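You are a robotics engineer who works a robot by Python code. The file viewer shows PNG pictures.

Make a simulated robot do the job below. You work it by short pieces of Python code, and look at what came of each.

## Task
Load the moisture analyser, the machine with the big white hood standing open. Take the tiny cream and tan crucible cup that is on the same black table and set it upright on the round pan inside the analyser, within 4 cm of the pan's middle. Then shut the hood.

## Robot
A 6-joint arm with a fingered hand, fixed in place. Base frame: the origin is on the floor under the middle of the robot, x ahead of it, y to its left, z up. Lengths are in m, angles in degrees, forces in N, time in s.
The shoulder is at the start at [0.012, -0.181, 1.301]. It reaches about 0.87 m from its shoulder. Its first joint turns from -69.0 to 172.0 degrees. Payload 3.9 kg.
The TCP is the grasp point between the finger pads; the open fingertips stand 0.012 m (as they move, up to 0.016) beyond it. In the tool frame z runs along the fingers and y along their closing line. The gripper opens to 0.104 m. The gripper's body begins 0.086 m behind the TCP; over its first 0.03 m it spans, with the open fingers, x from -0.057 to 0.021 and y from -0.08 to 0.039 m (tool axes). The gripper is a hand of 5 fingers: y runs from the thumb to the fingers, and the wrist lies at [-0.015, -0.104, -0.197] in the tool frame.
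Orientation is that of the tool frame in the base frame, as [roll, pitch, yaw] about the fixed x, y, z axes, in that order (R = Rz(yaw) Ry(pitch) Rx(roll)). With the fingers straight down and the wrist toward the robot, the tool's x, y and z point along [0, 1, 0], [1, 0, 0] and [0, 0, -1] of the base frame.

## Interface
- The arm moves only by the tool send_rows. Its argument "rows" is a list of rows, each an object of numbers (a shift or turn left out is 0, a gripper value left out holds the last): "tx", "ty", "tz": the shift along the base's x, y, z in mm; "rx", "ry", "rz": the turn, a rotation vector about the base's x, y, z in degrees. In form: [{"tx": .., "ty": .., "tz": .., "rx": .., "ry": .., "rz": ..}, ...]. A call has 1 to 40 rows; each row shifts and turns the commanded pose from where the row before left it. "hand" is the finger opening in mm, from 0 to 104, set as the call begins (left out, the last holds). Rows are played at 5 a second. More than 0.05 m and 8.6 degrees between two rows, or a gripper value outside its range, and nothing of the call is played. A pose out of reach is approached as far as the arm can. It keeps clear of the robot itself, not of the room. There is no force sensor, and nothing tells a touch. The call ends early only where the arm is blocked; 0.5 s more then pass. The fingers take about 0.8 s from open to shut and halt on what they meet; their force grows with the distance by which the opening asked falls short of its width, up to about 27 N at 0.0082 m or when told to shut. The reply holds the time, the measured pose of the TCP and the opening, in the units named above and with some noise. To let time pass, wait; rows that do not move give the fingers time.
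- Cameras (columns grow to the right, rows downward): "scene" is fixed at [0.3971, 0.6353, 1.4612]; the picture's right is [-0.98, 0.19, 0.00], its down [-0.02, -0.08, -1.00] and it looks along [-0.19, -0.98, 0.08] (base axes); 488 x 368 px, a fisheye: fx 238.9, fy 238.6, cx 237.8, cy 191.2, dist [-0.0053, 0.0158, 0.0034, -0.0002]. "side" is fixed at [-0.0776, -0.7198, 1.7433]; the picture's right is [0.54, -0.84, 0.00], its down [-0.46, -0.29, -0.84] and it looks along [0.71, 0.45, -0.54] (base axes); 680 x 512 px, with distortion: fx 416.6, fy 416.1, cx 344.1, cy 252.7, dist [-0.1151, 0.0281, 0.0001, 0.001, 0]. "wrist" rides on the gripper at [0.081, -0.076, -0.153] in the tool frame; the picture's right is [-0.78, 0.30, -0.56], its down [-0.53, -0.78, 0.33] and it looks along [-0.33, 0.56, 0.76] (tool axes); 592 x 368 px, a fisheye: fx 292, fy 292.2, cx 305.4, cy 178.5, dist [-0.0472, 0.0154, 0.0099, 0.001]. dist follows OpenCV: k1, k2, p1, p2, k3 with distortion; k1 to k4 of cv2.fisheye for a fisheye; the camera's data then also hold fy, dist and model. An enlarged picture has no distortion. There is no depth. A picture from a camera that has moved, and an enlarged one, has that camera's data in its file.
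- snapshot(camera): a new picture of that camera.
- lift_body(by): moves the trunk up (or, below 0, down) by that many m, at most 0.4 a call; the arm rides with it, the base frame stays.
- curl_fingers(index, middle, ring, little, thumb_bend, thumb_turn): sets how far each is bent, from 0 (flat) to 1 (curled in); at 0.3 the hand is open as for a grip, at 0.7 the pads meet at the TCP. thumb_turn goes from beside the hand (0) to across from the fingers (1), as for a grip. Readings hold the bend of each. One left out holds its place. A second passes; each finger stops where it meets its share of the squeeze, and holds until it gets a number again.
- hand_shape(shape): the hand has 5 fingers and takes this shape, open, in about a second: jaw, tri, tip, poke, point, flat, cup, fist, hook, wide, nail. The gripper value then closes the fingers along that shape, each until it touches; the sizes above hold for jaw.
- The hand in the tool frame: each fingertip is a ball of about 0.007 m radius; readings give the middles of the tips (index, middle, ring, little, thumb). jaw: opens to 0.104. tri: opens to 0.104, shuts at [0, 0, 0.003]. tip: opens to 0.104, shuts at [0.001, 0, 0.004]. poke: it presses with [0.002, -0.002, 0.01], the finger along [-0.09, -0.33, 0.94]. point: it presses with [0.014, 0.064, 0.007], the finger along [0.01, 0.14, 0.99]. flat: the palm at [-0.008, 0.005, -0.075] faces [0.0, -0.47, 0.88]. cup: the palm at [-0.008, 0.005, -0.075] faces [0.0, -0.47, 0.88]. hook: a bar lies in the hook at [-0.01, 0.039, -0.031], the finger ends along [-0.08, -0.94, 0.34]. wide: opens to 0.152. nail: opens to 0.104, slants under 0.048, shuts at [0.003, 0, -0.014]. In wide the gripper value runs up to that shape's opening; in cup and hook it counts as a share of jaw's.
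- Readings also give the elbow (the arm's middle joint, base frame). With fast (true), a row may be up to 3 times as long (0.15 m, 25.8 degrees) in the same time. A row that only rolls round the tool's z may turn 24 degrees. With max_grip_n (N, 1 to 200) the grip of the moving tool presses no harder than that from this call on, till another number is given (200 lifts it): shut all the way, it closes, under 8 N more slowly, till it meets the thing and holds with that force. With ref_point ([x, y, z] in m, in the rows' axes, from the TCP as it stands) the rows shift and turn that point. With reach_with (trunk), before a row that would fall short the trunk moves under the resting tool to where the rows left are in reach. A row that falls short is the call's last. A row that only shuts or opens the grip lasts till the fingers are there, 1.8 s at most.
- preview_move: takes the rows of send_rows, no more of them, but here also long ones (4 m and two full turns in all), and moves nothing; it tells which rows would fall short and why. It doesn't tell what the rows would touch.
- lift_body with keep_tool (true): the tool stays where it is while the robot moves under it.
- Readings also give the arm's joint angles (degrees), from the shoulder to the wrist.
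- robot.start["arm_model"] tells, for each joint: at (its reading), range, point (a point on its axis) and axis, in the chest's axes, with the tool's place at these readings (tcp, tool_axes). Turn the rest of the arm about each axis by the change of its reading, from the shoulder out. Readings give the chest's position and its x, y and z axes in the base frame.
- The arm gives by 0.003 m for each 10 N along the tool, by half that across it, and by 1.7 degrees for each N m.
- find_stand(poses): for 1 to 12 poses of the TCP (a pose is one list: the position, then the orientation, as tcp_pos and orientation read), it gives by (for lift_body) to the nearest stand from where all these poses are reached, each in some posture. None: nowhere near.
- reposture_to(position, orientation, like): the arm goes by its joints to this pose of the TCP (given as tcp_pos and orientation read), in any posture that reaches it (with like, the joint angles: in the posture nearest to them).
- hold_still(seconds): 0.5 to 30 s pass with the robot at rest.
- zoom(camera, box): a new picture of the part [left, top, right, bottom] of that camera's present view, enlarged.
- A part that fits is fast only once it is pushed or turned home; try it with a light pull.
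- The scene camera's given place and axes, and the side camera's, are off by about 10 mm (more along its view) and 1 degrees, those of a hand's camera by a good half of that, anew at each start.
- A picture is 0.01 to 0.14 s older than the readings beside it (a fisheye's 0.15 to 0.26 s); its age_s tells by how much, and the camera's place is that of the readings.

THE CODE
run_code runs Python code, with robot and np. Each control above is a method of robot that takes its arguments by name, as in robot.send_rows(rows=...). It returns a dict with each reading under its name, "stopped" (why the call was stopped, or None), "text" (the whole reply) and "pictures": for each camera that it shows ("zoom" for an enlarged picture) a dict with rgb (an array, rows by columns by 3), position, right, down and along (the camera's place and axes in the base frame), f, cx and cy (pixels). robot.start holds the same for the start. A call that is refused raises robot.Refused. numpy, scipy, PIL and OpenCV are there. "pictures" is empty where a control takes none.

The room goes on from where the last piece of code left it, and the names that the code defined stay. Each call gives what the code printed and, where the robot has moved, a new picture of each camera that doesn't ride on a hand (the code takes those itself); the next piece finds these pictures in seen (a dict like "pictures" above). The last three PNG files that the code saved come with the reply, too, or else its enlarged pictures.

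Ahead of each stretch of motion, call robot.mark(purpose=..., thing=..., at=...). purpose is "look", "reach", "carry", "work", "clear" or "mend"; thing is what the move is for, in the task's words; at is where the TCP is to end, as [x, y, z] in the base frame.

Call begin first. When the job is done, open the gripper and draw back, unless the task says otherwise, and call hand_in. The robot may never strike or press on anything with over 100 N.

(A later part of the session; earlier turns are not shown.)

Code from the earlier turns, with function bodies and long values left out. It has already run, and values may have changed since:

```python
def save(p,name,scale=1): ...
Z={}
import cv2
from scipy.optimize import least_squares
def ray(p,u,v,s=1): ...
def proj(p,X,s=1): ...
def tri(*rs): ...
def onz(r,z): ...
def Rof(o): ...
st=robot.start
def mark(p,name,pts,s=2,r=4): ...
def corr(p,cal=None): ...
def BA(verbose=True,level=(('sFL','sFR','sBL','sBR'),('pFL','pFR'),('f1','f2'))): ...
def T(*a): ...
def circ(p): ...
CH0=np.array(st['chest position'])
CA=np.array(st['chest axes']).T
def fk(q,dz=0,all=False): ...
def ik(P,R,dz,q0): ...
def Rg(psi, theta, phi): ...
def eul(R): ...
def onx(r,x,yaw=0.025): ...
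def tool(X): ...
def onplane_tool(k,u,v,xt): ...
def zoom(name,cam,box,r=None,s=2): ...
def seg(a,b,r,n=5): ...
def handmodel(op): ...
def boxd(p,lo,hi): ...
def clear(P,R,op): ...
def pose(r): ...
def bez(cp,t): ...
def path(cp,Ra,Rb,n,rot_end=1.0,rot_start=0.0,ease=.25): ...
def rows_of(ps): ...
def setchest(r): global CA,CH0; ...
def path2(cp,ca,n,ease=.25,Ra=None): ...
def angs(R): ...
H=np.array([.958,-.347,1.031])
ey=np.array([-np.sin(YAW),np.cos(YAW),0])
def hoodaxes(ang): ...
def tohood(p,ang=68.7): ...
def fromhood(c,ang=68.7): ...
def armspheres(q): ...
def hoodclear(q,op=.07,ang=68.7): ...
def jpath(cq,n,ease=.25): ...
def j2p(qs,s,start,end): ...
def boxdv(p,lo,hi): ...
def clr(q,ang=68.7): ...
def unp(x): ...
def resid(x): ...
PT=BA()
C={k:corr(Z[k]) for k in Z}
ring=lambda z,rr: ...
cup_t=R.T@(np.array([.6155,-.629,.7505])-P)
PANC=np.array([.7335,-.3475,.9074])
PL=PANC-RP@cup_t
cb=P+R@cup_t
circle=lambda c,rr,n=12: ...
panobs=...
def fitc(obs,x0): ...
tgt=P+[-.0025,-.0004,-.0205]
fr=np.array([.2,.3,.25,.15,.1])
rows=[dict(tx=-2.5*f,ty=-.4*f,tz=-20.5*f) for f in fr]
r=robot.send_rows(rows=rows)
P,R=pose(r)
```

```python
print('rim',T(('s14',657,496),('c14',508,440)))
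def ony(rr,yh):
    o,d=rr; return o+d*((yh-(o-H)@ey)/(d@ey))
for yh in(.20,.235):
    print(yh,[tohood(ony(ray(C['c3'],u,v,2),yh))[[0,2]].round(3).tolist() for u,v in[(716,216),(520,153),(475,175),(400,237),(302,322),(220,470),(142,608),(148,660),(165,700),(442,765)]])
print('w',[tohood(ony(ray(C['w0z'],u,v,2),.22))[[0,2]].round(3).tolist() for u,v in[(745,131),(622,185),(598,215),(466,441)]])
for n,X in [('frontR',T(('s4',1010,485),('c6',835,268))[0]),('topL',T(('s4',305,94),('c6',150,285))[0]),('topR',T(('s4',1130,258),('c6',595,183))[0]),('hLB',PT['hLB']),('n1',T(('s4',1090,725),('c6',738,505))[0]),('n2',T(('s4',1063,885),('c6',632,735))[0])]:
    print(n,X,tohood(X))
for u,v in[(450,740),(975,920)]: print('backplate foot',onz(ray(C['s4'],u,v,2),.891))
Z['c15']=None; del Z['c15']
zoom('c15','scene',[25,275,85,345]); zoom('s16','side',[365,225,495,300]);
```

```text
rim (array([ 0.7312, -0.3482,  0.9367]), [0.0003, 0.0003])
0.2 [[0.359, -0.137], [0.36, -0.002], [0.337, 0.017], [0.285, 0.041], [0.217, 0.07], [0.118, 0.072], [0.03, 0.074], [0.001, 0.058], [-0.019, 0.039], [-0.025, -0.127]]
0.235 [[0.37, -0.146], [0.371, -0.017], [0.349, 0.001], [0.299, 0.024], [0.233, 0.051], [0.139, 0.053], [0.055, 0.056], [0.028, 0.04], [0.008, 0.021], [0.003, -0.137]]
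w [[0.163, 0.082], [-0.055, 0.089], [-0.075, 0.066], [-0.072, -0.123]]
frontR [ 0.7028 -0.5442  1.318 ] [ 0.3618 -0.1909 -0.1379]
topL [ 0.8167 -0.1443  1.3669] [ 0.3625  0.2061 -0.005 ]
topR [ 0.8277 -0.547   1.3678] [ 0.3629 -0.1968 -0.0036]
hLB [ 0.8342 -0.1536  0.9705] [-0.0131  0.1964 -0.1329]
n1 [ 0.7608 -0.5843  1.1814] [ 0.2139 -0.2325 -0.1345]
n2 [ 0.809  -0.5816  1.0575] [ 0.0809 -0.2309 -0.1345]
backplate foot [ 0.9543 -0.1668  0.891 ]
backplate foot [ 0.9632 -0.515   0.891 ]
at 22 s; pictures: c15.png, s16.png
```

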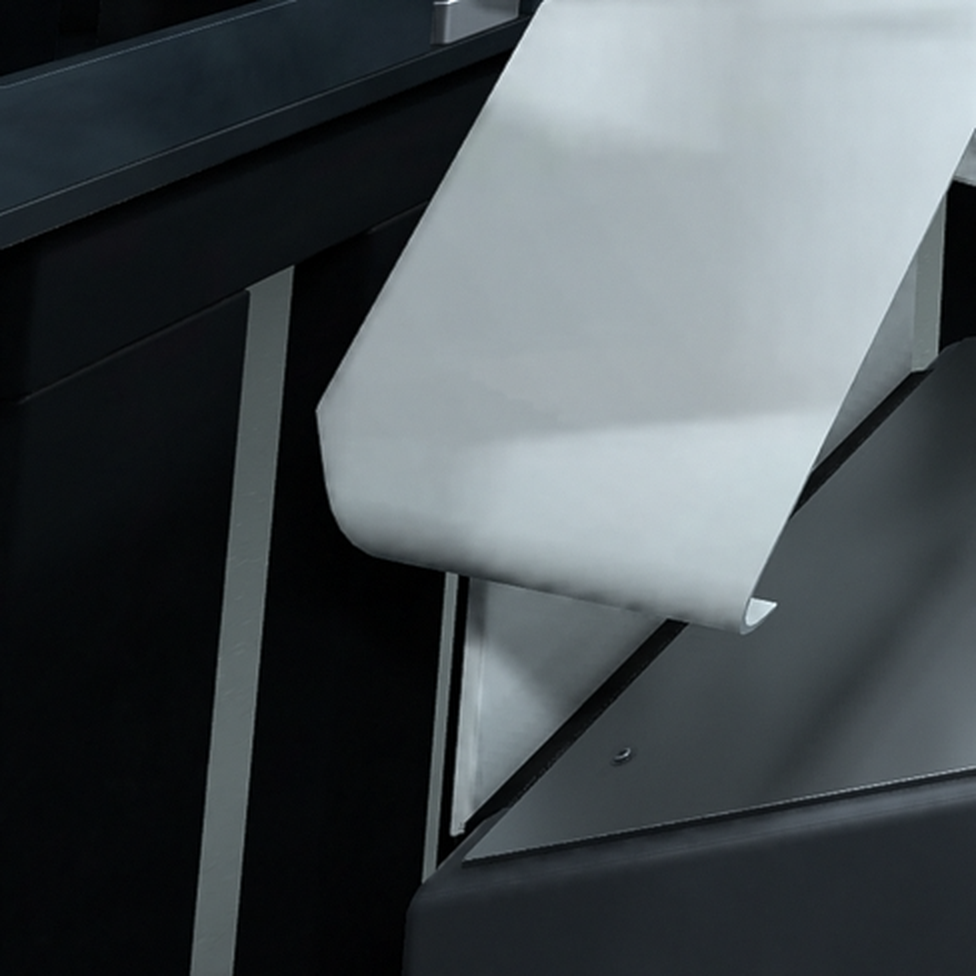

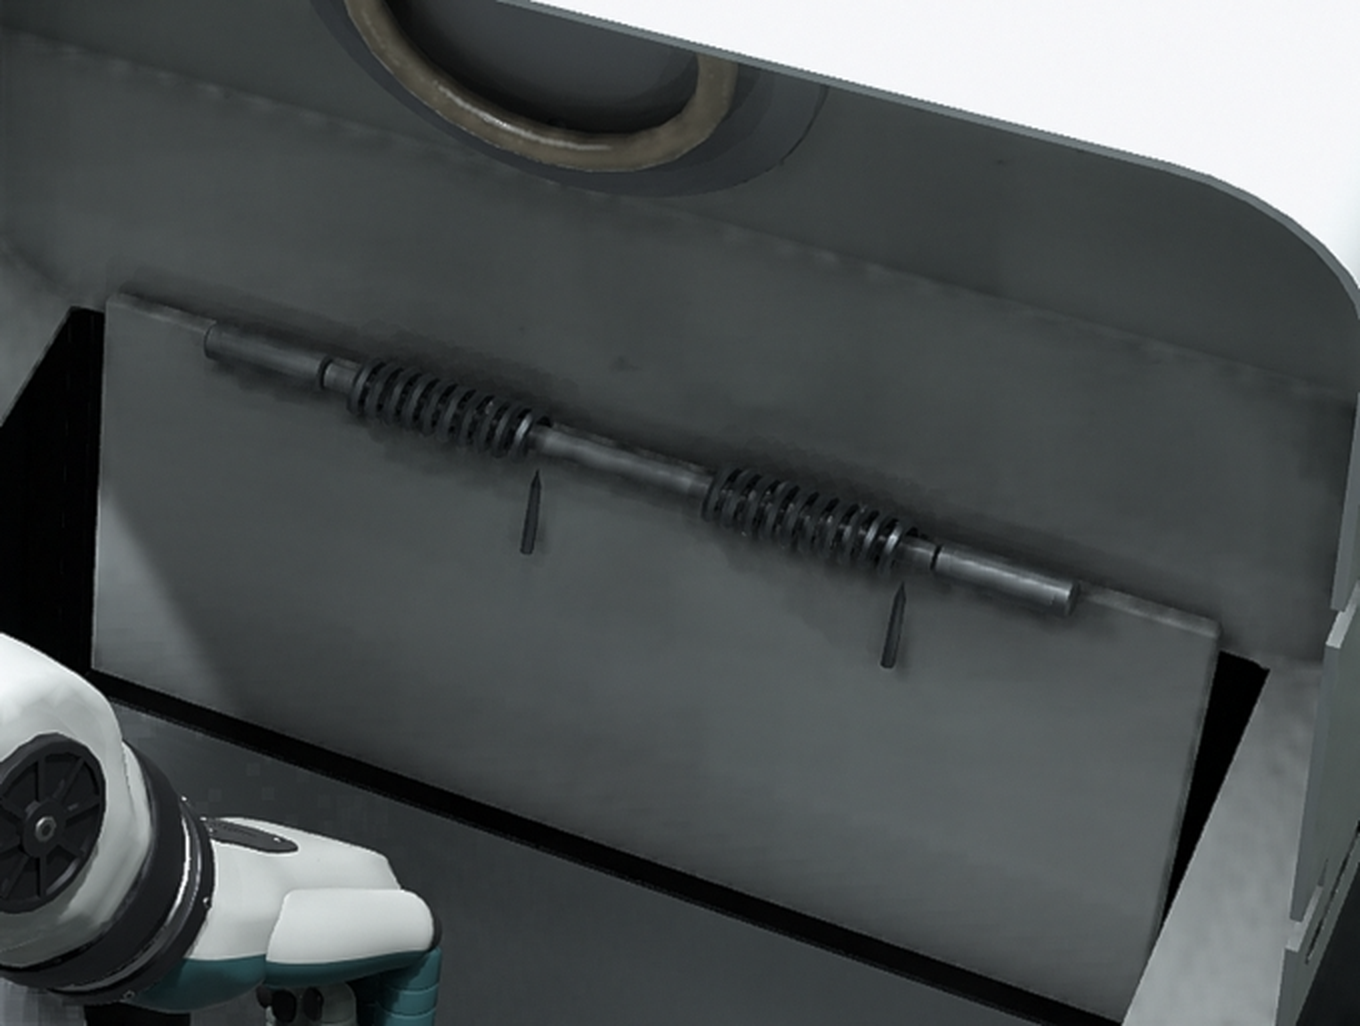

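```python
def stand(ps_):
    try: return robot.find_stand(poses=[list(map(float,p))+list(map(float,eul(R_))) for p,R_ in ps_])['text']
    except robot.Refused as e: return 'ref '+str(e)
tipk=np.array([-.01,.03,-.01])
for y in(-.25,-.33):
  for th in(30,38):
    Rr=Rg(0,th,0); print(y,th,[(x,stand([(np.array([x,y,1.37])-Rr@tipk,Rr)])) for x in(.78,.82,.85,.87,.89,.92)])
sv=(CH0.copy(),CA.copy()); setchest(st)
for dz in(0,.05):
  for y in(-.22,-.26,-.32):
    for x,z in((.83,1.39),(.855,1.35)):
        Rr=Rg(0,38,0); q,e=ik(np.array([x,y,z])-Rr@tipk,Rr,dz,[80,0,0,45,0,-50,0]); print(dz,y,x,q.round(0),round(e,1))
CH0,CA=sv
```

```text
-0.25 30 [(0.78, 'by: 0.4'), (0.82, 'by: 0.4'), (0.85, 'by: None'), (0.87, 'by: None'), (0.89, 'by: None'), (0.92, 'by: None')]
-0.25 38 [(0.78, 'by: 0.4'), (0.82, 'by: 0.4'), (0.85, 'by: None'), (0.87, 'by: None'), (0.89, 'by: None'), (0.92, 'by: None')]
-0.33 30 [(0.78, 'by: 0.4'), (0.82, 'by: None'), (0.85, 'by: None'), (0.87, 'by: None'), (0.89, 'by: None'), (0.92, 'by: None')]
-0.33 38 [(0.78, 'by: 0.4'), (0.82, 'by: 0.4'), (0.85, 'by: None'), (0.87, 'by: None'), (0.89, 'by: None'), (0.92, 'by: None')]
0 -0.22 0.83 [ 85.  -2.   0.  41.  -2. -51.   2.] 0.0
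0 -0.22 0.855 [ 88.  -2.   0.  27.  -3. -39.   2.] 0.0
0 -0.26 0.83 [ 87.   2.   0.  39.   3. -50.  -2.] 0.0
0 -0.26 0.855 [ 90.   2.   0.  23.   3. -38.  -3.] 0.0
0 -0.32 0.83 [ 90.   8.   0.  32.  10. -47.  -9.] 0.0
0 -0.32 0.855 [ 96.   7.   0.  13.  12. -33. -13.] 5.0
0.05 -0.22 0.83 [ 78.  -2.   0.  47.  -3. -50.   2.] 0.0
0.05 -0.22 0.855 [ 80.  -2.   0.  34.  -3. -39.   2.] 0.0
0.05 -0.26 0.83 [ 79.   2.   0.  46.   3. -49.  -2.] 0.0
0.05 -0.26 0.855 [ 81.   2.   0.  32.   3. -38.  -3.] 0.0
0.05 -0.32 0.83 [ 81.   8.   0.  41.  11. -48.  -8.] 0.0
0.05 -0.32 0.855 [ 88.   8.   0.  19.  14. -33. -13.] 0.0
at 22 s; pictures: scene, side
```

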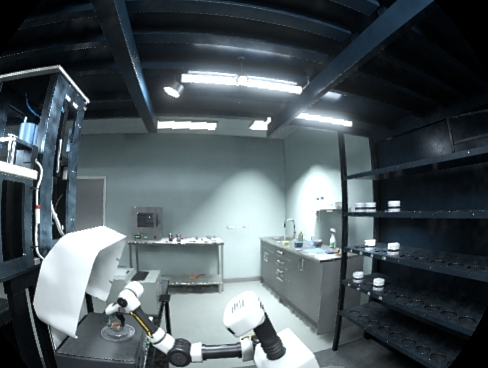

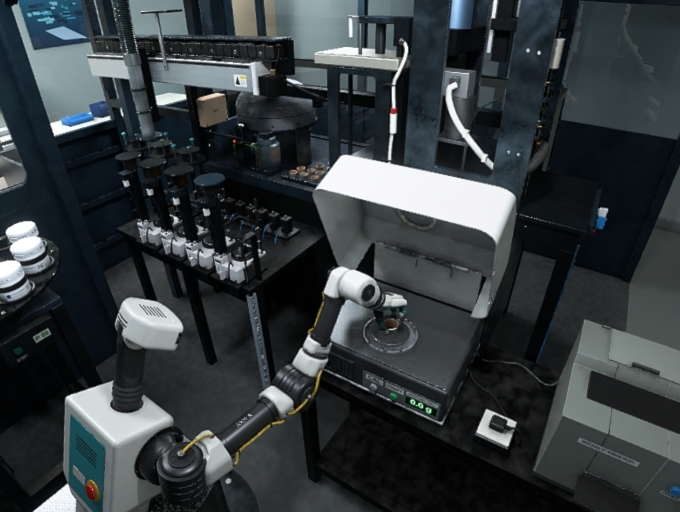

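```python
setchest(r); a0=angs(R)
P1=P+[0,0,-.0008]
BK=np.array([.60,-.28,1.0]); AB=np.array([0,38,0.])
ps=path2([P1,P1+[0,0,.06],P1+[-.01,.005,.085],[.66,-.31,1.0],BK],[a0,a0,a0+[0,6,-2],[-2,28,3],AB],12,ease=.3,Ra=R)
q=np.array(r['joint angles']); cupc=np.array([.7312,-.3482,.9097])
for p,rr in ps:
    q,e=ik(p,rr,0,q); c=clear(p,rr,.068); S=handmodel(.068)
    dm=min((np.hypot(max(0,np.hypot(*((p+rr@c_)[:2]-cupc[:2]))-.0225),max(0,(p+rr@c_)[2]-.9365))-r_,n) for n in S for c_,r_ in S[n])
    print(p,angs(rr).round(0),q.round(0),round(e,1),c['ana'],hoodclear(q),'cup',round(dm[0]*1000),dm[1])
rows_back=rows_of(ps); print(robot.preview_move(rows=rows_back)['text'])
```

```text
[ 0.7322 -0.3476  0.9275] [-8.  3. 13.] [ 104.    8.    0.   67.  -10. -105.  -10.] 0.0 (21, 'thumb') (33, 'middle') cup 8 thumb
[ 0.7322 -0.3476  0.9335] [-8.  3. 13.] [ 105.    8.    0.   66.  -10. -106.  -10.] 0.0 (27, 'thumb') (31, 'middle') cup 8 thumb
[ 0.7316 -0.3473  0.9478] [-8.  3. 13.] [ 107.    8.    0.   64.  -10. -106.  -10.] 0.0 (41, 'thumb') (27, 'middle') cup 10 thumb
[ 0.7283 -0.3456  0.9682] [-7.  5. 12.] [ 109.    8.    0.   64.  -10. -106.  -10.] 0.0 (61, 'thumb') (23, 'middle') cup 24 thumb
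[ 0.7178 -0.3402  0.9875] [-7.  9. 11.] [ 109.    8.    0.   70.   -8. -108.   -9.] 0.0 (77, 'thumb') (27, 'middle') cup 44 thumb
[ 0.7026 -0.3324  0.9969] [-6. 14.  9.] [ 106.    9.    0.   80.   -5. -110.   -8.] 0.0 (83, 'thumb') (40, 'middle') cup 56 index
[ 0.6858 -0.3237  1.0007] [-5. 19.  7.] [ 102.   10.    0.   91.   -0. -112.   -5.] 0.0 (84, 'thumb') (57, 'middle') cup 64 index
[ 0.668  -0.3145  1.0018] [-3. 23.  5.] [  98.   11.    0.  100.    4. -113.   -2.] 0.0 (82, 'thumb') (76, 'middle') cup 71 middle
[ 0.6494 -0.305   1.0016] [-2. 28.  3.] [  94.   13.    0.  109.    9. -114.    1.] 0.0 (79, 'thumb') (97, 'middle') cup 79 middle
[ 0.6303 -0.2953  1.0008] [-1. 32.  2.] [  91.   16.    0.  118.   14. -114.    6.] 0.0 (78, 'thumb') (118, 'middle') cup 91 middle
[ 0.615  -0.2876  1.0002] [-1. 35.  1.] [  88.   18.    0.  124.   18. -113.   10.] 0.0 (80, 'thumb') (135, 'middle') cup 103 middle
[ 0.6045 -0.2822  1.    ] [-0. 37.  0.] [  86.   19.    0.  127.   20. -113.   12.] 0.0 (83, 'thumb') (146, 'middle') cup 112 middle
[ 0.6  -0.28  1.  ] [ 0. 38.  0.] [  85.   20.    0.  129.   21. -112.   13.] 0.0 (85, 'thumb') (151, 'middle') cup 116 middle
every row is in reach
fingertips at the last pose, as now bent (base frame): [[0.619, -0.272, 1.008], [0.62, -0.288, 1.009], [0.558, -0.305, 1.049], [0.554, -0.317, 1.053], [0.584, -0.279, 0.982]]
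at 22 s; pictures: scene, side
```

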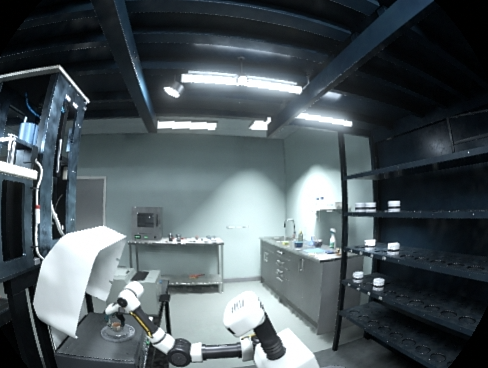

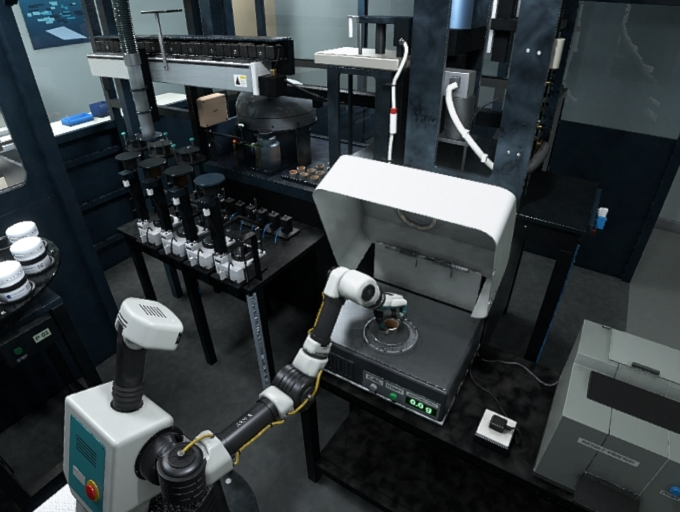

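```python
BK=np.array([.612,-.28,1.0]); AB=np.array([0,41,0.])
robot.mark(purpose='clear',thing='crucible cup',at=BK.tolist())
r=robot.send_rows(rows=[dict(tz=-.8),{},{}],hand=68); print(r['text'])
P,R=pose(r); a0=angs(R)
if r['opening']>.06:
    ps=path2([P,P+[0,0,.06],P+[-.01,.005,.085],[.67,-.31,1.0],BK],[a0,a0,a0+[0,7,-2],[-2,31,3],AB],12,ease=.3,Ra=R)
    rows=rows_of(ps); pv=robot.preview_move(rows=rows)['text']; print(pv)
    if pv.startswith('every row'):
        r=robot.send_rows(rows=rows,max_grip_n=200); print(r['text']); P,R=pose(r)
zoom('c17','scene',[98,305,138,345]); zoom('s17','side',[355,290,455,430]);
```

```text
time_s: 23.4
tcp_pos: [0.7349, -0.3477, 0.9262]
orientation: [176.9, 13.0, 81.7]
opening: 0.0683
shape: tri
bend: [0.44, 0.44, 0.95, 0.96, 0.44, 0.99]
fingertips: [[0.0085, 0.041, 0.0038], [-0.0077, 0.0403, 0.0042], [-0.0251, -0.0074, -0.0544], [-0.0367, -0.0094, -0.0618], [-0.0003, -0.0421, 0.0031]]
joint angles: [103.8, 6.8, 0.0, 66.2, -10.5, -104.8, -9.3]
elbow: [0.4457, -0.22, 0.8705]
joints allow a turn about the tool's z of: [80.0, -60.0]
trunk travel left (down, up): [-0.053, 0.404]
chest position: [0.081, -0.0048, 0.9241]
chest axes: [[0.9102, 0.0022, -0.4143], [0.0, 1.0, 0.0053], [0.4143, -0.0048, 0.9101]]
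every row is in reach
fingertips at the last pose, as now bent (base frame): [[0.645, -0.271, 1.024], [0.644, -0.288, 1.024], [0.569, -0.305, 1.037], [0.563, -0.316, 1.041], [0.581, -0.28, 0.97]]
time_s: 26.8
tcp_pos: [0.6099, -0.2814, 0.9993]
orientation: [138.9, -0.1, 89.8]
opening: 0.0683
shape: tri
bend: [0.44, 0.44, 0.95, 0.96, 0.44, 0.99]
fingertips: [[0.0085, 0.041, 0.0038], [-0.0077, 0.0403, 0.0042], [-0.0251, -0.0074, -0.0544], [-0.0367, -0.0094, -0.0618], [-0.0003, -0.0421, 0.0031]]
joint angles: [83.2, 16.8, 0.0, 128.5, 16.4, -107.8, 10.6]
elbow: [0.4027, -0.2769, 0.7692]
joints allow a turn about the tool's z of: [80.0, -80.0]
trunk travel left (down, up): [-0.053, 0.404]
chest position: [0.0806, -0.0048, 0.9241]
chest axes: [[0.9103, 0.0022, -0.4139], [0.0, 1.0, 0.0053], [0.4139, -0.0049, 0.9103]]
at 27 s; pictures: scene, side, c17.png, s17.png
```

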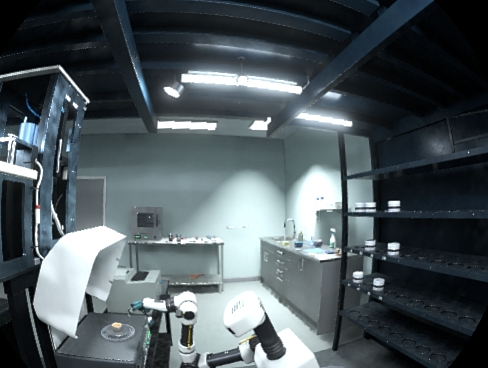

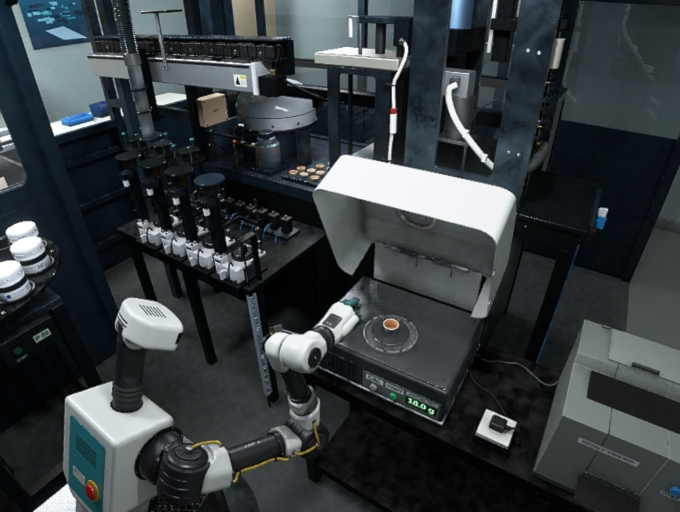

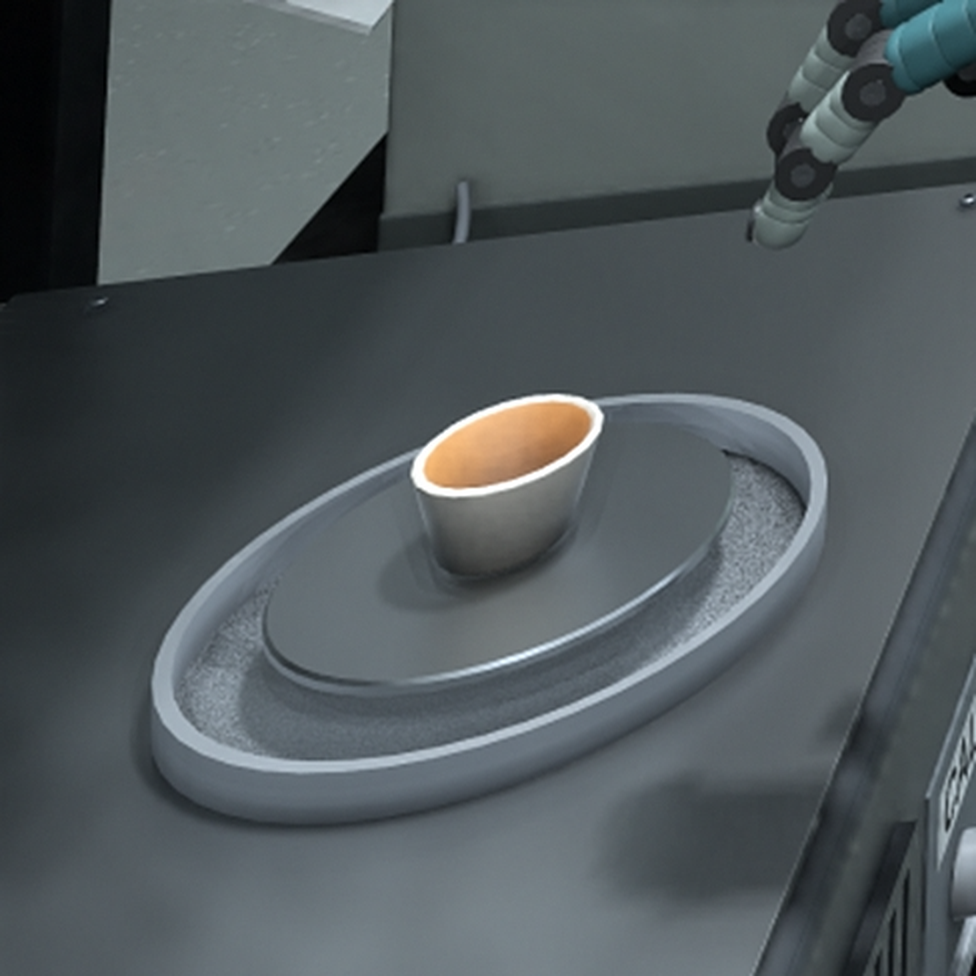

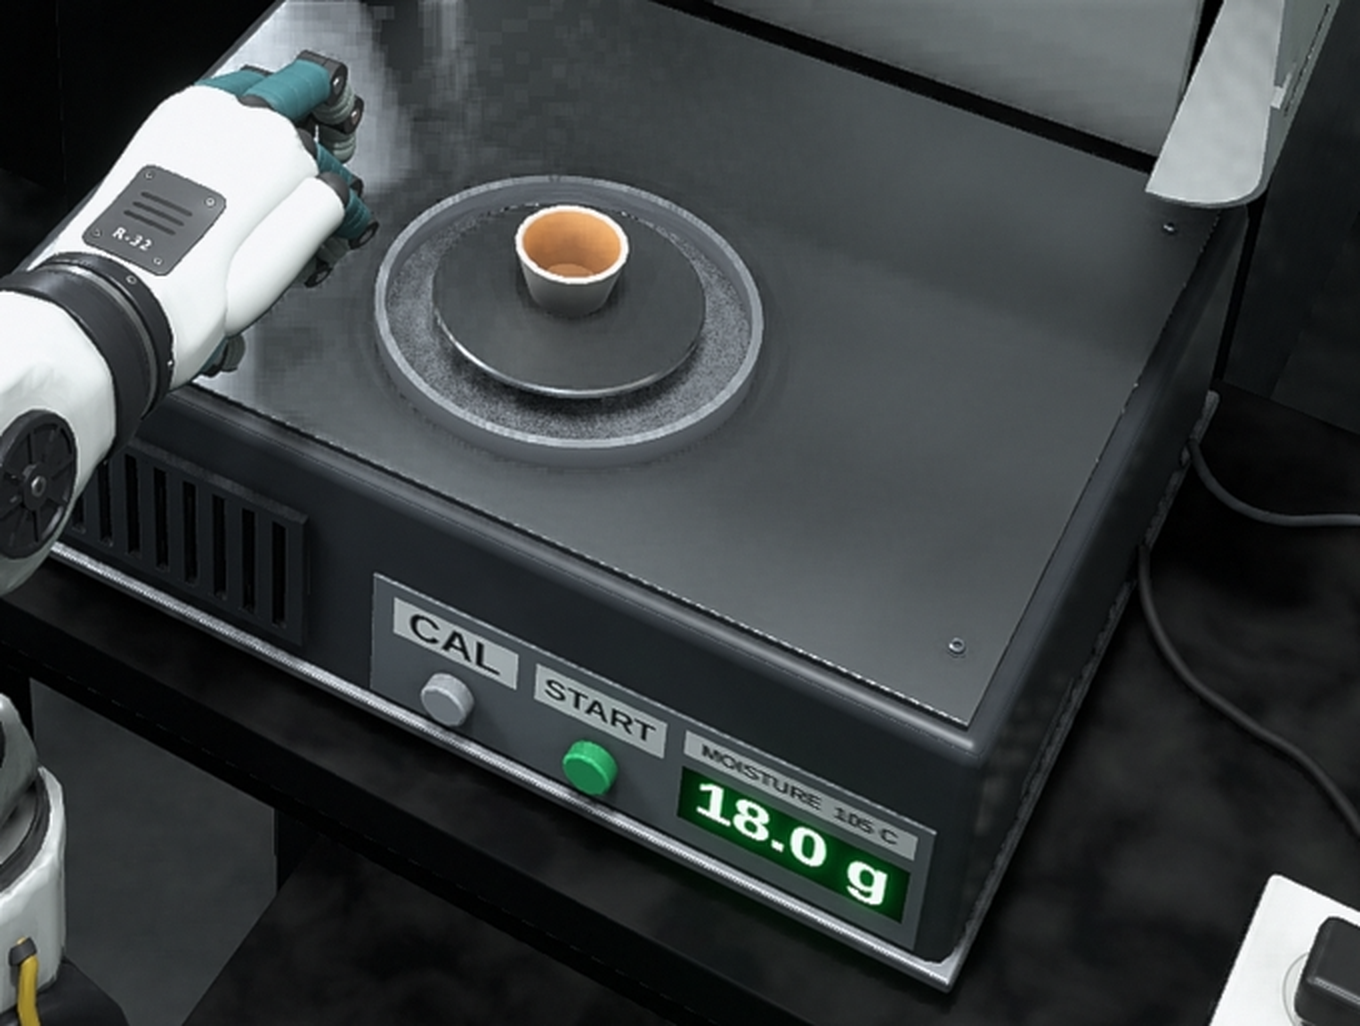

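```python
print('cup',T(('s17',572,243),('c17',508,445)))
robot.mark(purpose='reach',thing='hood',at=[0.815,-0.26,1.33])
r=robot.curl_fingers(index=.46,middle=.46,ring=.46,little=.42,thumb_bend=.1,thumb_turn=0); print(r['text'])
r=robot.lift_body(by=0.4); print(r['text']); P,R=pose(r); setchest(r)
u,v=proj(corr(dict(st['pictures']['scene'],cam='scene')),P)
zoom('c18','scene',[u-50,v-55,u+70,v+65]);
w=robot.snapshot(camera='wrist')['pictures']['wrist']; w['cam']='wrist'; w['Rt']=R; Z['w18']=w; C['w18']=corr(w); save(w,'w18.png',2)
```

```text
cup (array([ 0.7313, -0.3475,  0.9362]), [0.0002, 0.0002])
time_s: 28.1
tcp_pos: [0.6099, -0.2813, 0.9991]
orientation: [138.9, -0.1, 89.8]
opening: 0.1065
shape: fingers
bend: [0.46, 0.46, 0.78, 0.8, 0.08, 0.68]
fingertips: [[0.0066, 0.0378, 0.0036], [-0.0107, 0.0383, 0.0034], [-0.0269, 0.0054, -0.0279], [-0.0387, 0.0003, -0.038], [0.049, -0.0735, -0.0143]]
joint angles: [83.2, 16.8, 0.0, 128.5, 16.3, -107.8, 10.6]
elbow: [0.4027, -0.2769, 0.7692]
trunk travel left (down, up): [-0.053, 0.404]
chest position: [0.0806, -0.0048, 0.9241]
chest axes: [[0.9103, 0.0022, -0.4139], [0.0, 1.0, 0.0053], [0.4139, -0.0049, 0.9103]]
time_s: 33.7
tcp_pos: [0.61, -0.2803, 1.3997]
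orientation: [139.0, 0.1, 89.9]
opening: 0.1426
shape: fingers
bend: [0.46, 0.46, 0.46, 0.42, 0.16, 0.0]
fingertips: [[0.0066, 0.0378, 0.0036], [-0.0107, 0.0383, 0.0034], [-0.0271, 0.0388, 0.0006], [-0.0426, 0.0457, -0.013], [0.1078, -0.0412, -0.0872]]
joint angles: [55.7, 9.7, 0.0, 109.3, 8.8, -86.9, 2.9]
elbow: [0.2983, -0.236, 1.1914]
trunk travel left (down, up): [-0.453, 0.004]
chest position: [-0.0328, -0.0062, 1.3526]
chest axes: [[1.0, 0.0, 0.0015], [0.0, 1.0, 0.0053], [-0.0015, -0.0053, 1.0]]
at 34 s; pictures: scene, side, c18.png, w18.png
```

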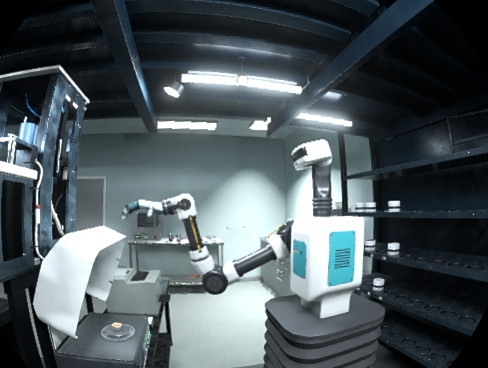

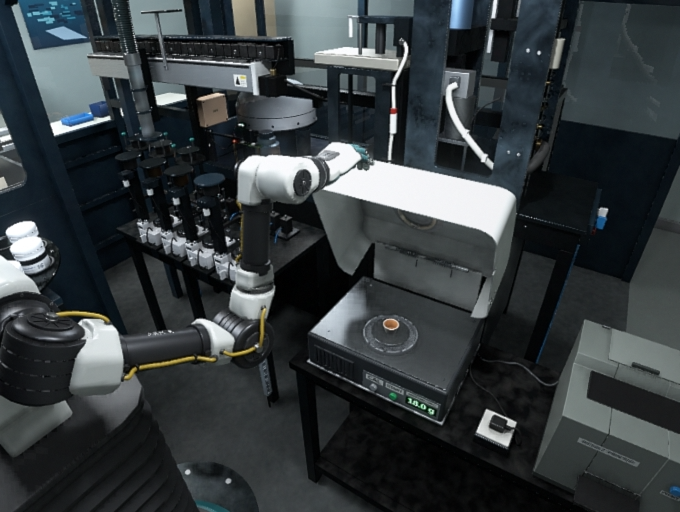

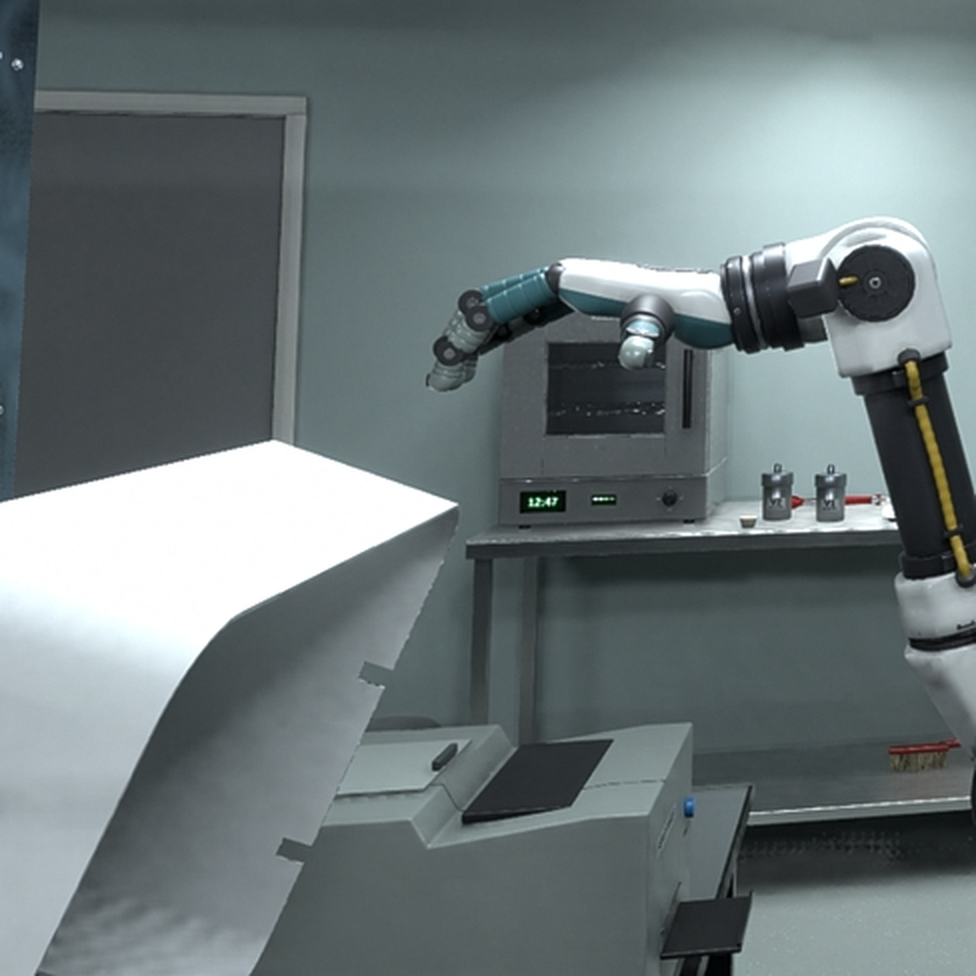

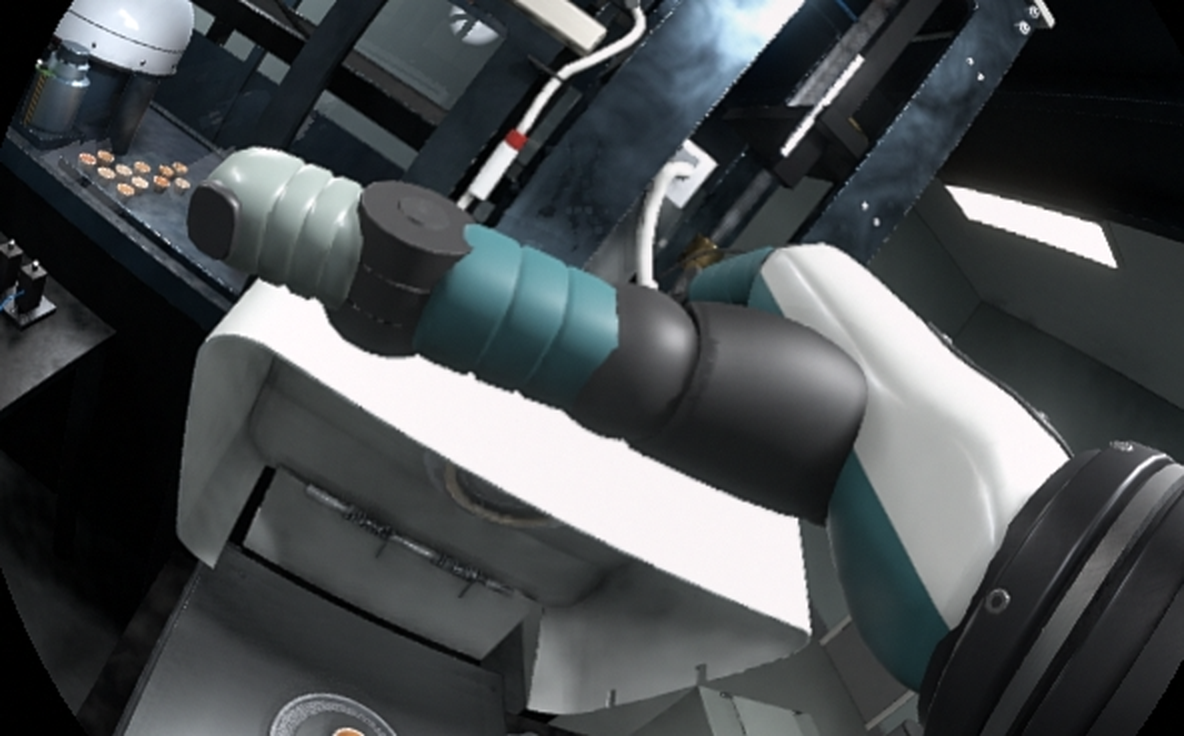

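```python
zoom('w19','wrist',[120,200,290,330],r)
zoom('s19','side',[365,225,495,300],s=1);
```

```text
at 34 s; pictures: w19.png, s19.png
```

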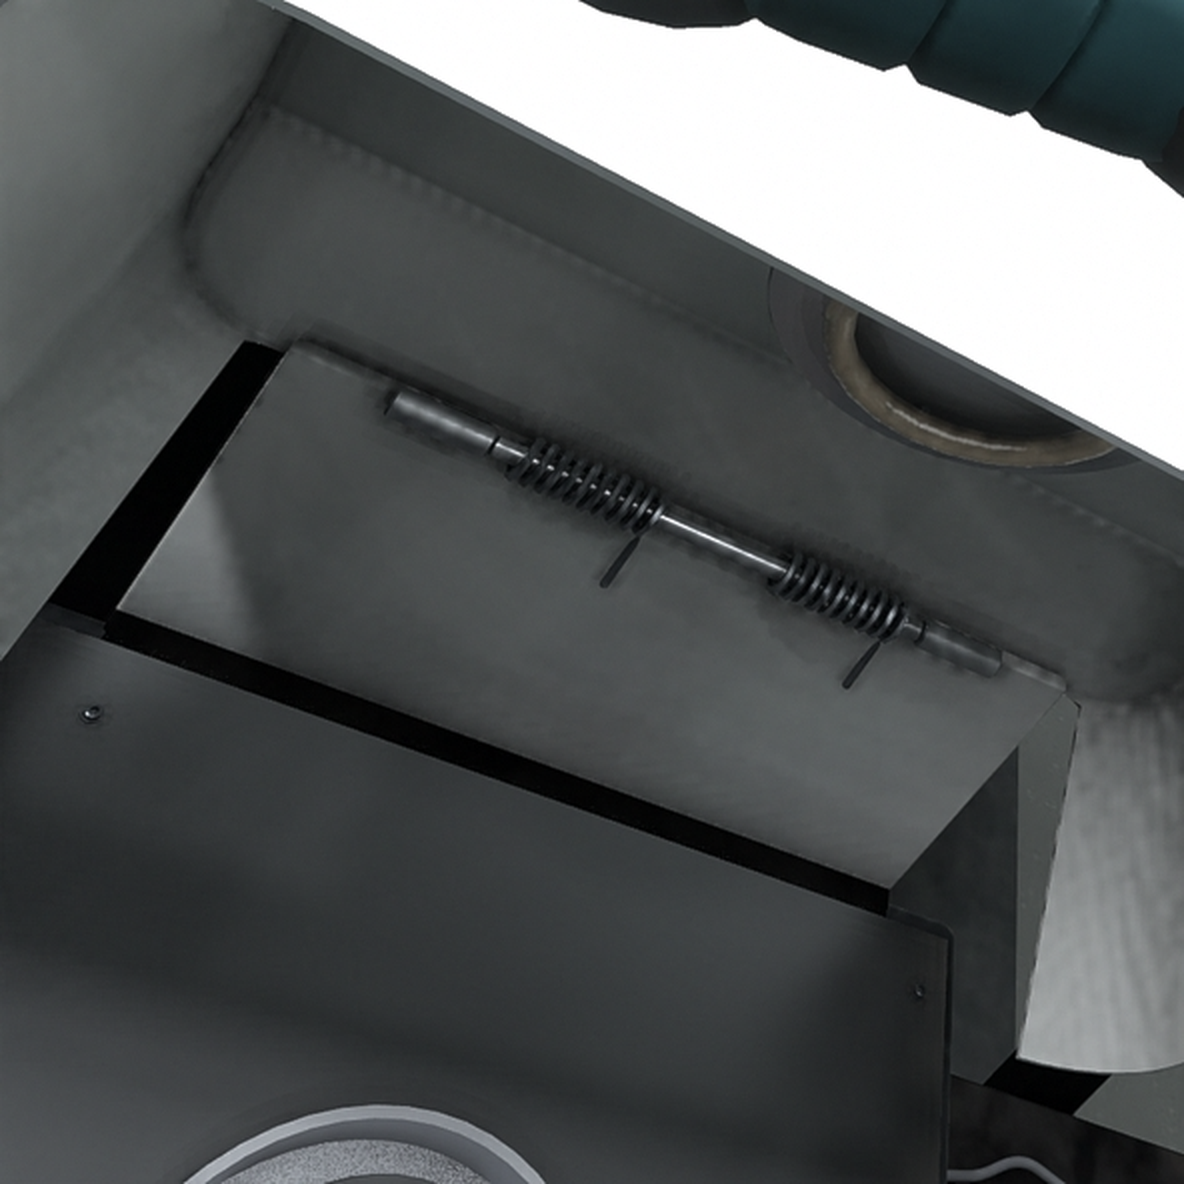

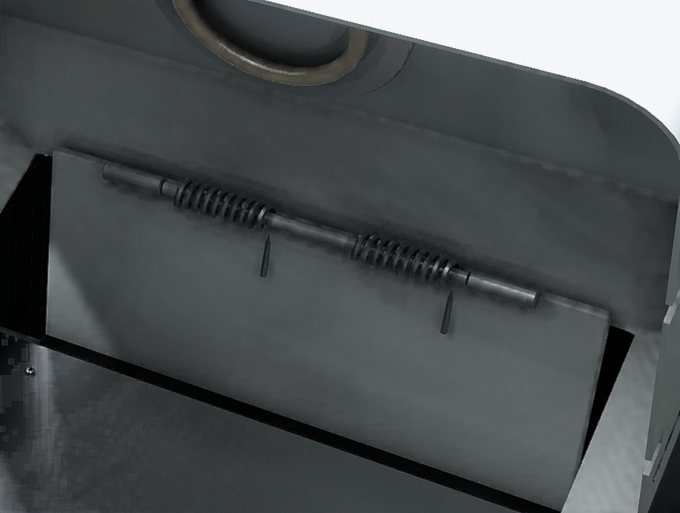

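```python
hl=T(('w19',393,403),('s16',212,341)); hr=T(('w19',997,664),('s16',1074,597)); print(hl,hr)
print('check screw BL',T(('w19',91,712),('s3',519,92)),PT['sBL'])
print('plate feet',T(('w19',117,608),('s16',92,667)))
print('hoodRB tip',T(('w19',1016,1057),('s4',968,948)))
Hn=(hl[0]+hr[0])/2; print(Hn,np.degrees(np.arctan2(hr[0][0]-hl[0][0],hl[0][1]-hr[0][1])))
```

```text
(array([ 0.9528, -0.2067,  1.0331]), [0.0, 0.0]) (array([ 0.9597, -0.4799,  1.0344]), [0.0001, 0.0001])
check screw BL (array([ 0.9093, -0.181 ,  0.8932]), [0.0001, 0.0001]) [ 0.9094 -0.181   0.8934]
plate feet (array([ 0.958 , -0.1659,  0.8874]), [0.0002, 0.0002])
hoodRB tip (array([ 0.8434, -0.5375,  0.9694]), [0.0005, 0.0005])
[ 0.9562 -0.3433  1.0337] 1.4454594819869162
at 34 s; pictures: none, as the robot has not moved
```

```python
H=Hn.copy()
edge=(tohood(np.array([.8167,-.1443,1.3669]))+tohood(np.array([.8277,-.547,1.3678])))/2; print('edge',edge,'rim',tohood(np.array([.7028,-.5442,1.318])))
for yh in(.205,.225): print([tohood(ony(ray(C['c3'],u,v,2),yh))[[0,2]].round(3).tolist() for u,v in[(520,153),(475,175),(400,237),(302,322),(142,608)]])
ea,eb=edge[0],edge[2]; SL=np.radians(26)
poly=np.array([[ea,-.137],[ea,eb],[ea-.14,eb+.14*np.tan(SL)],[.03,eb+.14*np.tan(SL)],[-.01,.03],[-.01,-.137]],np.float32)
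def hd(p,ang): 
    c=tohood(p,ang); return -cv2.pointPolygonTest(poly*1000,(float(c[0]*1000),float(c[2]*1000)),True)/1000
S=handmodel(.062); S.pop('thumb'); S['ring']=[(c+[-.017,0,-.003],r_) for c,r_ in S['middle']]; S['little']=seg([-.0426,.0457,-.013],[-.047,.022,-.08],.009)
S['thumb']=seg([.108,-.041,-.087],[.02,-.028,-.1],.012)
S['heel']=seg([.005,-.06,-.104],[-.035,-.063,-.104],.018)
def hclear(p,rr,ang): return sorted((round(1000*min(hd(p+rr@c,ang)-r_ for c,r_ in S[n]),1),n) for n in S)
TIP=np.array([-.002,.038,.0035])
def onslope(s,n,yh): return np.array([ea-s*np.cos(SL)+n*np.sin(SL),yh,eb+s*np.sin(SL)+n*np.cos(SL)])
YH=.085
for th in(26,30,35):
  for s_ in(.028,.036):
    Rr=Rg(1.4,th,0); p=fromhood(onslope(s_,.0075,YH))-Rr@TIP
    q,e=ik(p,Rr,0,[80,0,0,45,0,-50,0]); print(th,s_,p,q.round(0),round(e,1),hclear(p,Rr,68.7)[:6])
```

```text
edge [ 0.3595  0.0009 -0.0037] rim [ 0.3587 -0.1947 -0.1374]
[[0.36, -0.005], [0.337, 0.014], [0.285, 0.037], [0.218, 0.066], [0.033, 0.07]]
[[0.366, -0.014], [0.344, 0.005], [0.293, 0.028], [0.227, 0.055], [0.047, 0.06]]
26 0.028 [ 0.8101 -0.2598  1.3404] [ 94.   3.   0.  17.   6. -47.  -6.] 0.0 [(-0.9, 'index'), (-0.9, 'middle'), (0.2, 'ring'), (11.7, 'little'), (45.0, 'palm'), (49.8, 'thumb')]
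26 0.036 [ 0.816  -0.2597  1.3349] [ 95.   3.   0.  12.   6. -44.  -6.] 3.0 [(-0.9, 'index'), (-0.9, 'middle'), (0.2, 'ring'), (11.7, 'little'), (37.8, 'palm'), (42.7, 'thumb')]
30 0.028 [ 0.8111 -0.2598  1.3379] [ 84.   3.   0.  33.   6. -51.  -5.] 0.0 [(-0.8, 'index'), (-0.8, 'middle'), (0.1, 'ring'), (10.4, 'little'), (43.2, 'palm'), (43.6, 'thumb')]
30 0.036 [ 0.817  -0.2597  1.3325] [ 86.   3.   0.  28.   6. -47.  -6.] 0.0 [(-0.8, 'index'), (-0.8, 'middle'), (0.1, 'ring'), (10.1, 'little'), (36.0, 'palm'), (36.4, 'thumb')]
35 0.028 [ 0.8126 -0.2598  1.3349] [ 78.   4.   0.  42.   7. -49.  -5.] 0.0 [(-0.7, 'index'), (-0.7, 'middle'), (-0.1, 'ring'), (7.8, 'little'), (35.3, 'thumb'), (40.4, 'palm')]
35 0.036 [ 0.8185 -0.2596  1.3295] [ 80.   4.   0.  39.   7. -46.  -6.] 0.0 [(-0.7, 'index'), (-0.7, 'middle'), (-0.1, 'ring'), (7.3, 'little'), (28.1, 'thumb'), (33.2, 'palm')]
at 34 s; pictures: none, as the robot has not moved
```

```python
YH=.07; SS=.035
def arcpose(ang,n=.0075):
    th=33+(68.7-ang)/68.7*4
    Rr=Rg(1.4,th,0); return fromhood(onslope(SS,n,YH),ang)-Rr@TIP,Rr
Pc,Rc=arcpose(68.7,.009); a0=angs(R)
ps=path2([P,P+[.10,.002,0],Pc+[-.005,0,.065],Pc+[.003,0,.03],Pc],[a0,a0,[1.4,34,0],[1.4,33,0],[1.4,33,0]],12,ease=.4,Ra=R)
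q=np.array(r['joint angles'])
for p,rr in ps:
    q,e=ik(p,rr,0,q); print(p,q.round(0),round(e,1),hclear(p,rr,68.7)[:2])
a1=[68.7-d for d in(1.2,3.5,6.2,8.8,11,12)]
ps2=[ps[-1]]+[arcpose(a) for a in a1]
full=[ps2[-1]]+[arcpose(a) for a in np.linspace(56.7,0,20)[1:]]
for (p,rr),a in list(zip(full,np.linspace(56.7,0,20)))[::3]+[(full[-1],0)]:
    q,e=ik(p,rr,0,q); print(round(a),p,q.round(0),round(e,1),hclear(p,rr,a)[:5])
pv=robot.preview_move(rows=rows_of(ps)+rows_of(ps2)+rows_of(full))['text']; print(pv)
if pv.startswith('every row'):
    robot.mark(purpose='reach',thing='hood',at=Pc.tolist())
    r=robot.send_rows(rows=rows_of(ps)); print(r['text'])
    P,R=pose(r)
    u,v=proj(corr(dict(st['pictures']['scene'],cam='scene')),P)
    zoom('c20','scene',[u-35,v-35,u+45,v+45]);
```

```text
[ 0.61   -0.2803  1.3997] [ 55.  12.   0. 110.  11. -87.   4.] 0.0 [(107.9, 'index'), (108.2, 'middle')]
[ 0.6152 -0.2802  1.3997] [ 56.  11.   0. 109.  10. -86.   3.] 0.0 [(105.5, 'index'), (105.8, 'middle')]
[ 0.6277 -0.2799  1.3997] [ 57.  11.   0. 106.  10. -84.   3.] 0.0 [(100.6, 'index'), (100.8, 'middle')]
[ 0.6464 -0.2795  1.3995] [ 59.  10.   0. 101.   9. -82.   2.] 0.0 [(93.5, 'index'), (93.7, 'middle')]
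[ 0.6709 -0.2789  1.399 ] [ 61.   9.   0.  94.   9. -78.   1.] 0.0 [(83.8, 'index'), (84.0, 'middle')]
[ 0.7007 -0.2781  1.3976] [ 65.   8.   0.  86.   8. -74.  -1.] 0.0 [(71.1, 'index'), (71.2, 'middle')]
[ 0.7318 -0.2772  1.3947] [ 69.   7.   0.  75.   8. -69.  -2.] 0.0 [(56.4, 'index'), (56.5, 'middle')]
[ 0.7624 -0.2763  1.3895] [ 74.   6.   0.  63.   7. -64.  -4.] 0.0 [(39.4, 'index'), (39.5, 'middle')]
[ 0.7902 -0.2755  1.3802] [ 79.   5.   0.  50.   7. -57.  -5.] 0.0 [(23.3, 'index'), (23.3, 'middle')]
[ 0.8097 -0.2749  1.3664] [ 84.   5.   0.  37.   8. -51.  -7.] 0.0 [(19.9, 'index'), (19.9, 'middle')]
[ 0.8179 -0.2747  1.35  ] [ 86.   5.   0.  30.   8. -47.  -8.] 0.0 [(13.3, 'index'), (13.3, 'middle')]
[ 0.8189 -0.2746  1.3376] [ 85.   5.   0.  31.   8. -46.  -8.] 0.0 [(4.8, 'index'), (4.8, 'middle')]
[ 0.8185 -0.2746  1.3325] [ 84.   5.   0.  32.   8. -46.  -7.] 0.0 [(0.8, 'index'), (0.8, 'middle')]
57 [ 0.7544 -0.2762  1.3026] [ 63.   7.   0.  70.   9. -62.  -4.] 0.0 [(-0.9, 'index'), (-0.9, 'middle'), (0.4, 'ring'), (12.6, 'little'), (40.5, 'palm')]
48 [ 0.712  -0.2772  1.2729] [ 53.   8.   0.  85.  10. -66.  -2.] 0.0 [(-1.1, 'index'), (-1.1, 'middle'), (0.6, 'ring'), (14.1, 'little'), (44.5, 'palm')]
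39 [ 0.6746 -0.2781  1.2369] [ 43.  10.   0.  96.  11. -67.   0.] 0.0 [(-1.2, 'index'), (-1.2, 'middle'), (0.9, 'ring'), (15.3, 'little'), (49.0, 'palm')]
30 [ 0.6433 -0.2789  1.1955] [ 33.  11.   0. 103.  11. -64.   2.] 0.0 [(-1.3, 'index'), (-1.3, 'middle'), (1.1, 'ring'), (16.2, 'little'), (54.0, 'palm')]
21 [ 0.6187 -0.2795  1.1497] [ 24.  12.   0. 107.  11. -58.   3.] 0.0 [(-1.4, 'index'), (-1.4, 'middle'), (1.2, 'ring'), (16.6, 'little'), (59.2, 'palm')]
12 [ 0.6015 -0.2799  1.1006] [ 17.  12.   0. 108.  10. -51.   3.] 0.0 [(-1.4, 'index'), (-1.4, 'middle'), (1.4, 'ring'), (16.7, 'little'), (64.5, 'palm')]
3 [ 0.5921 -0.2802  1.0493] [ 11.  12.   0. 104.  10. -42.   2.] 0.0 [(-1.5, 'index'), (-1.5, 'middle'), (1.4, 'ring'), (16.4, 'little'), (69.7, 'palm')]
0 [ 0.5908 -0.2802  1.032 ] [ 10.  11.   0. 103.  10. -38.   2.] 0.0 [(-1.5, 'index'), (-1.5, 'middle'), (1.5, 'ring'), (16.2, 'little'), (71.4, 'palm')]
every row is in reach
fingertips at the last pose, as now bent (base frame): [[0.624, -0.273, 1.052], [0.625, -0.29, 1.052], [0.624, -0.306, 1.055], [0.62, -0.322, 1.071], [0.504, -0.174, 1.077]]
time_s: 37.1
tcp_pos: [0.819, -0.2735, 1.3331]
orientation: [147.0, -0.3, 91.3]
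opening: 0.1437
shape: fingers
bend: [0.46, 0.46, 0.46, 0.42, 0.13, 0.0]
fingertips: [[0.0066, 0.0378, 0.0036], [-0.0107, 0.0383, 0.0034], [-0.0271, 0.0388, 0.0006], [-0.0426, 0.0457, -0.013], [0.1089, -0.0419, -0.0874]]
joint angles: [83.6, 4.1, 0.0, 32.1, 7.4, -46.0, -6.6]
elbow: [0.3399, -0.2058, 1.344]
joints allow a turn about the tool's z of: [40.0, -10.0]
trunk travel left (down, up): [-0.453, 0.004]
chest position: [-0.0324, -0.0066, 1.3518]
chest axes: [[1.0, 0.0, 0.001], [0.0, 1.0, 0.0052], [-0.001, -0.0052, 1.0]]
at 37 s; pictures: scene, side, c20.png
```

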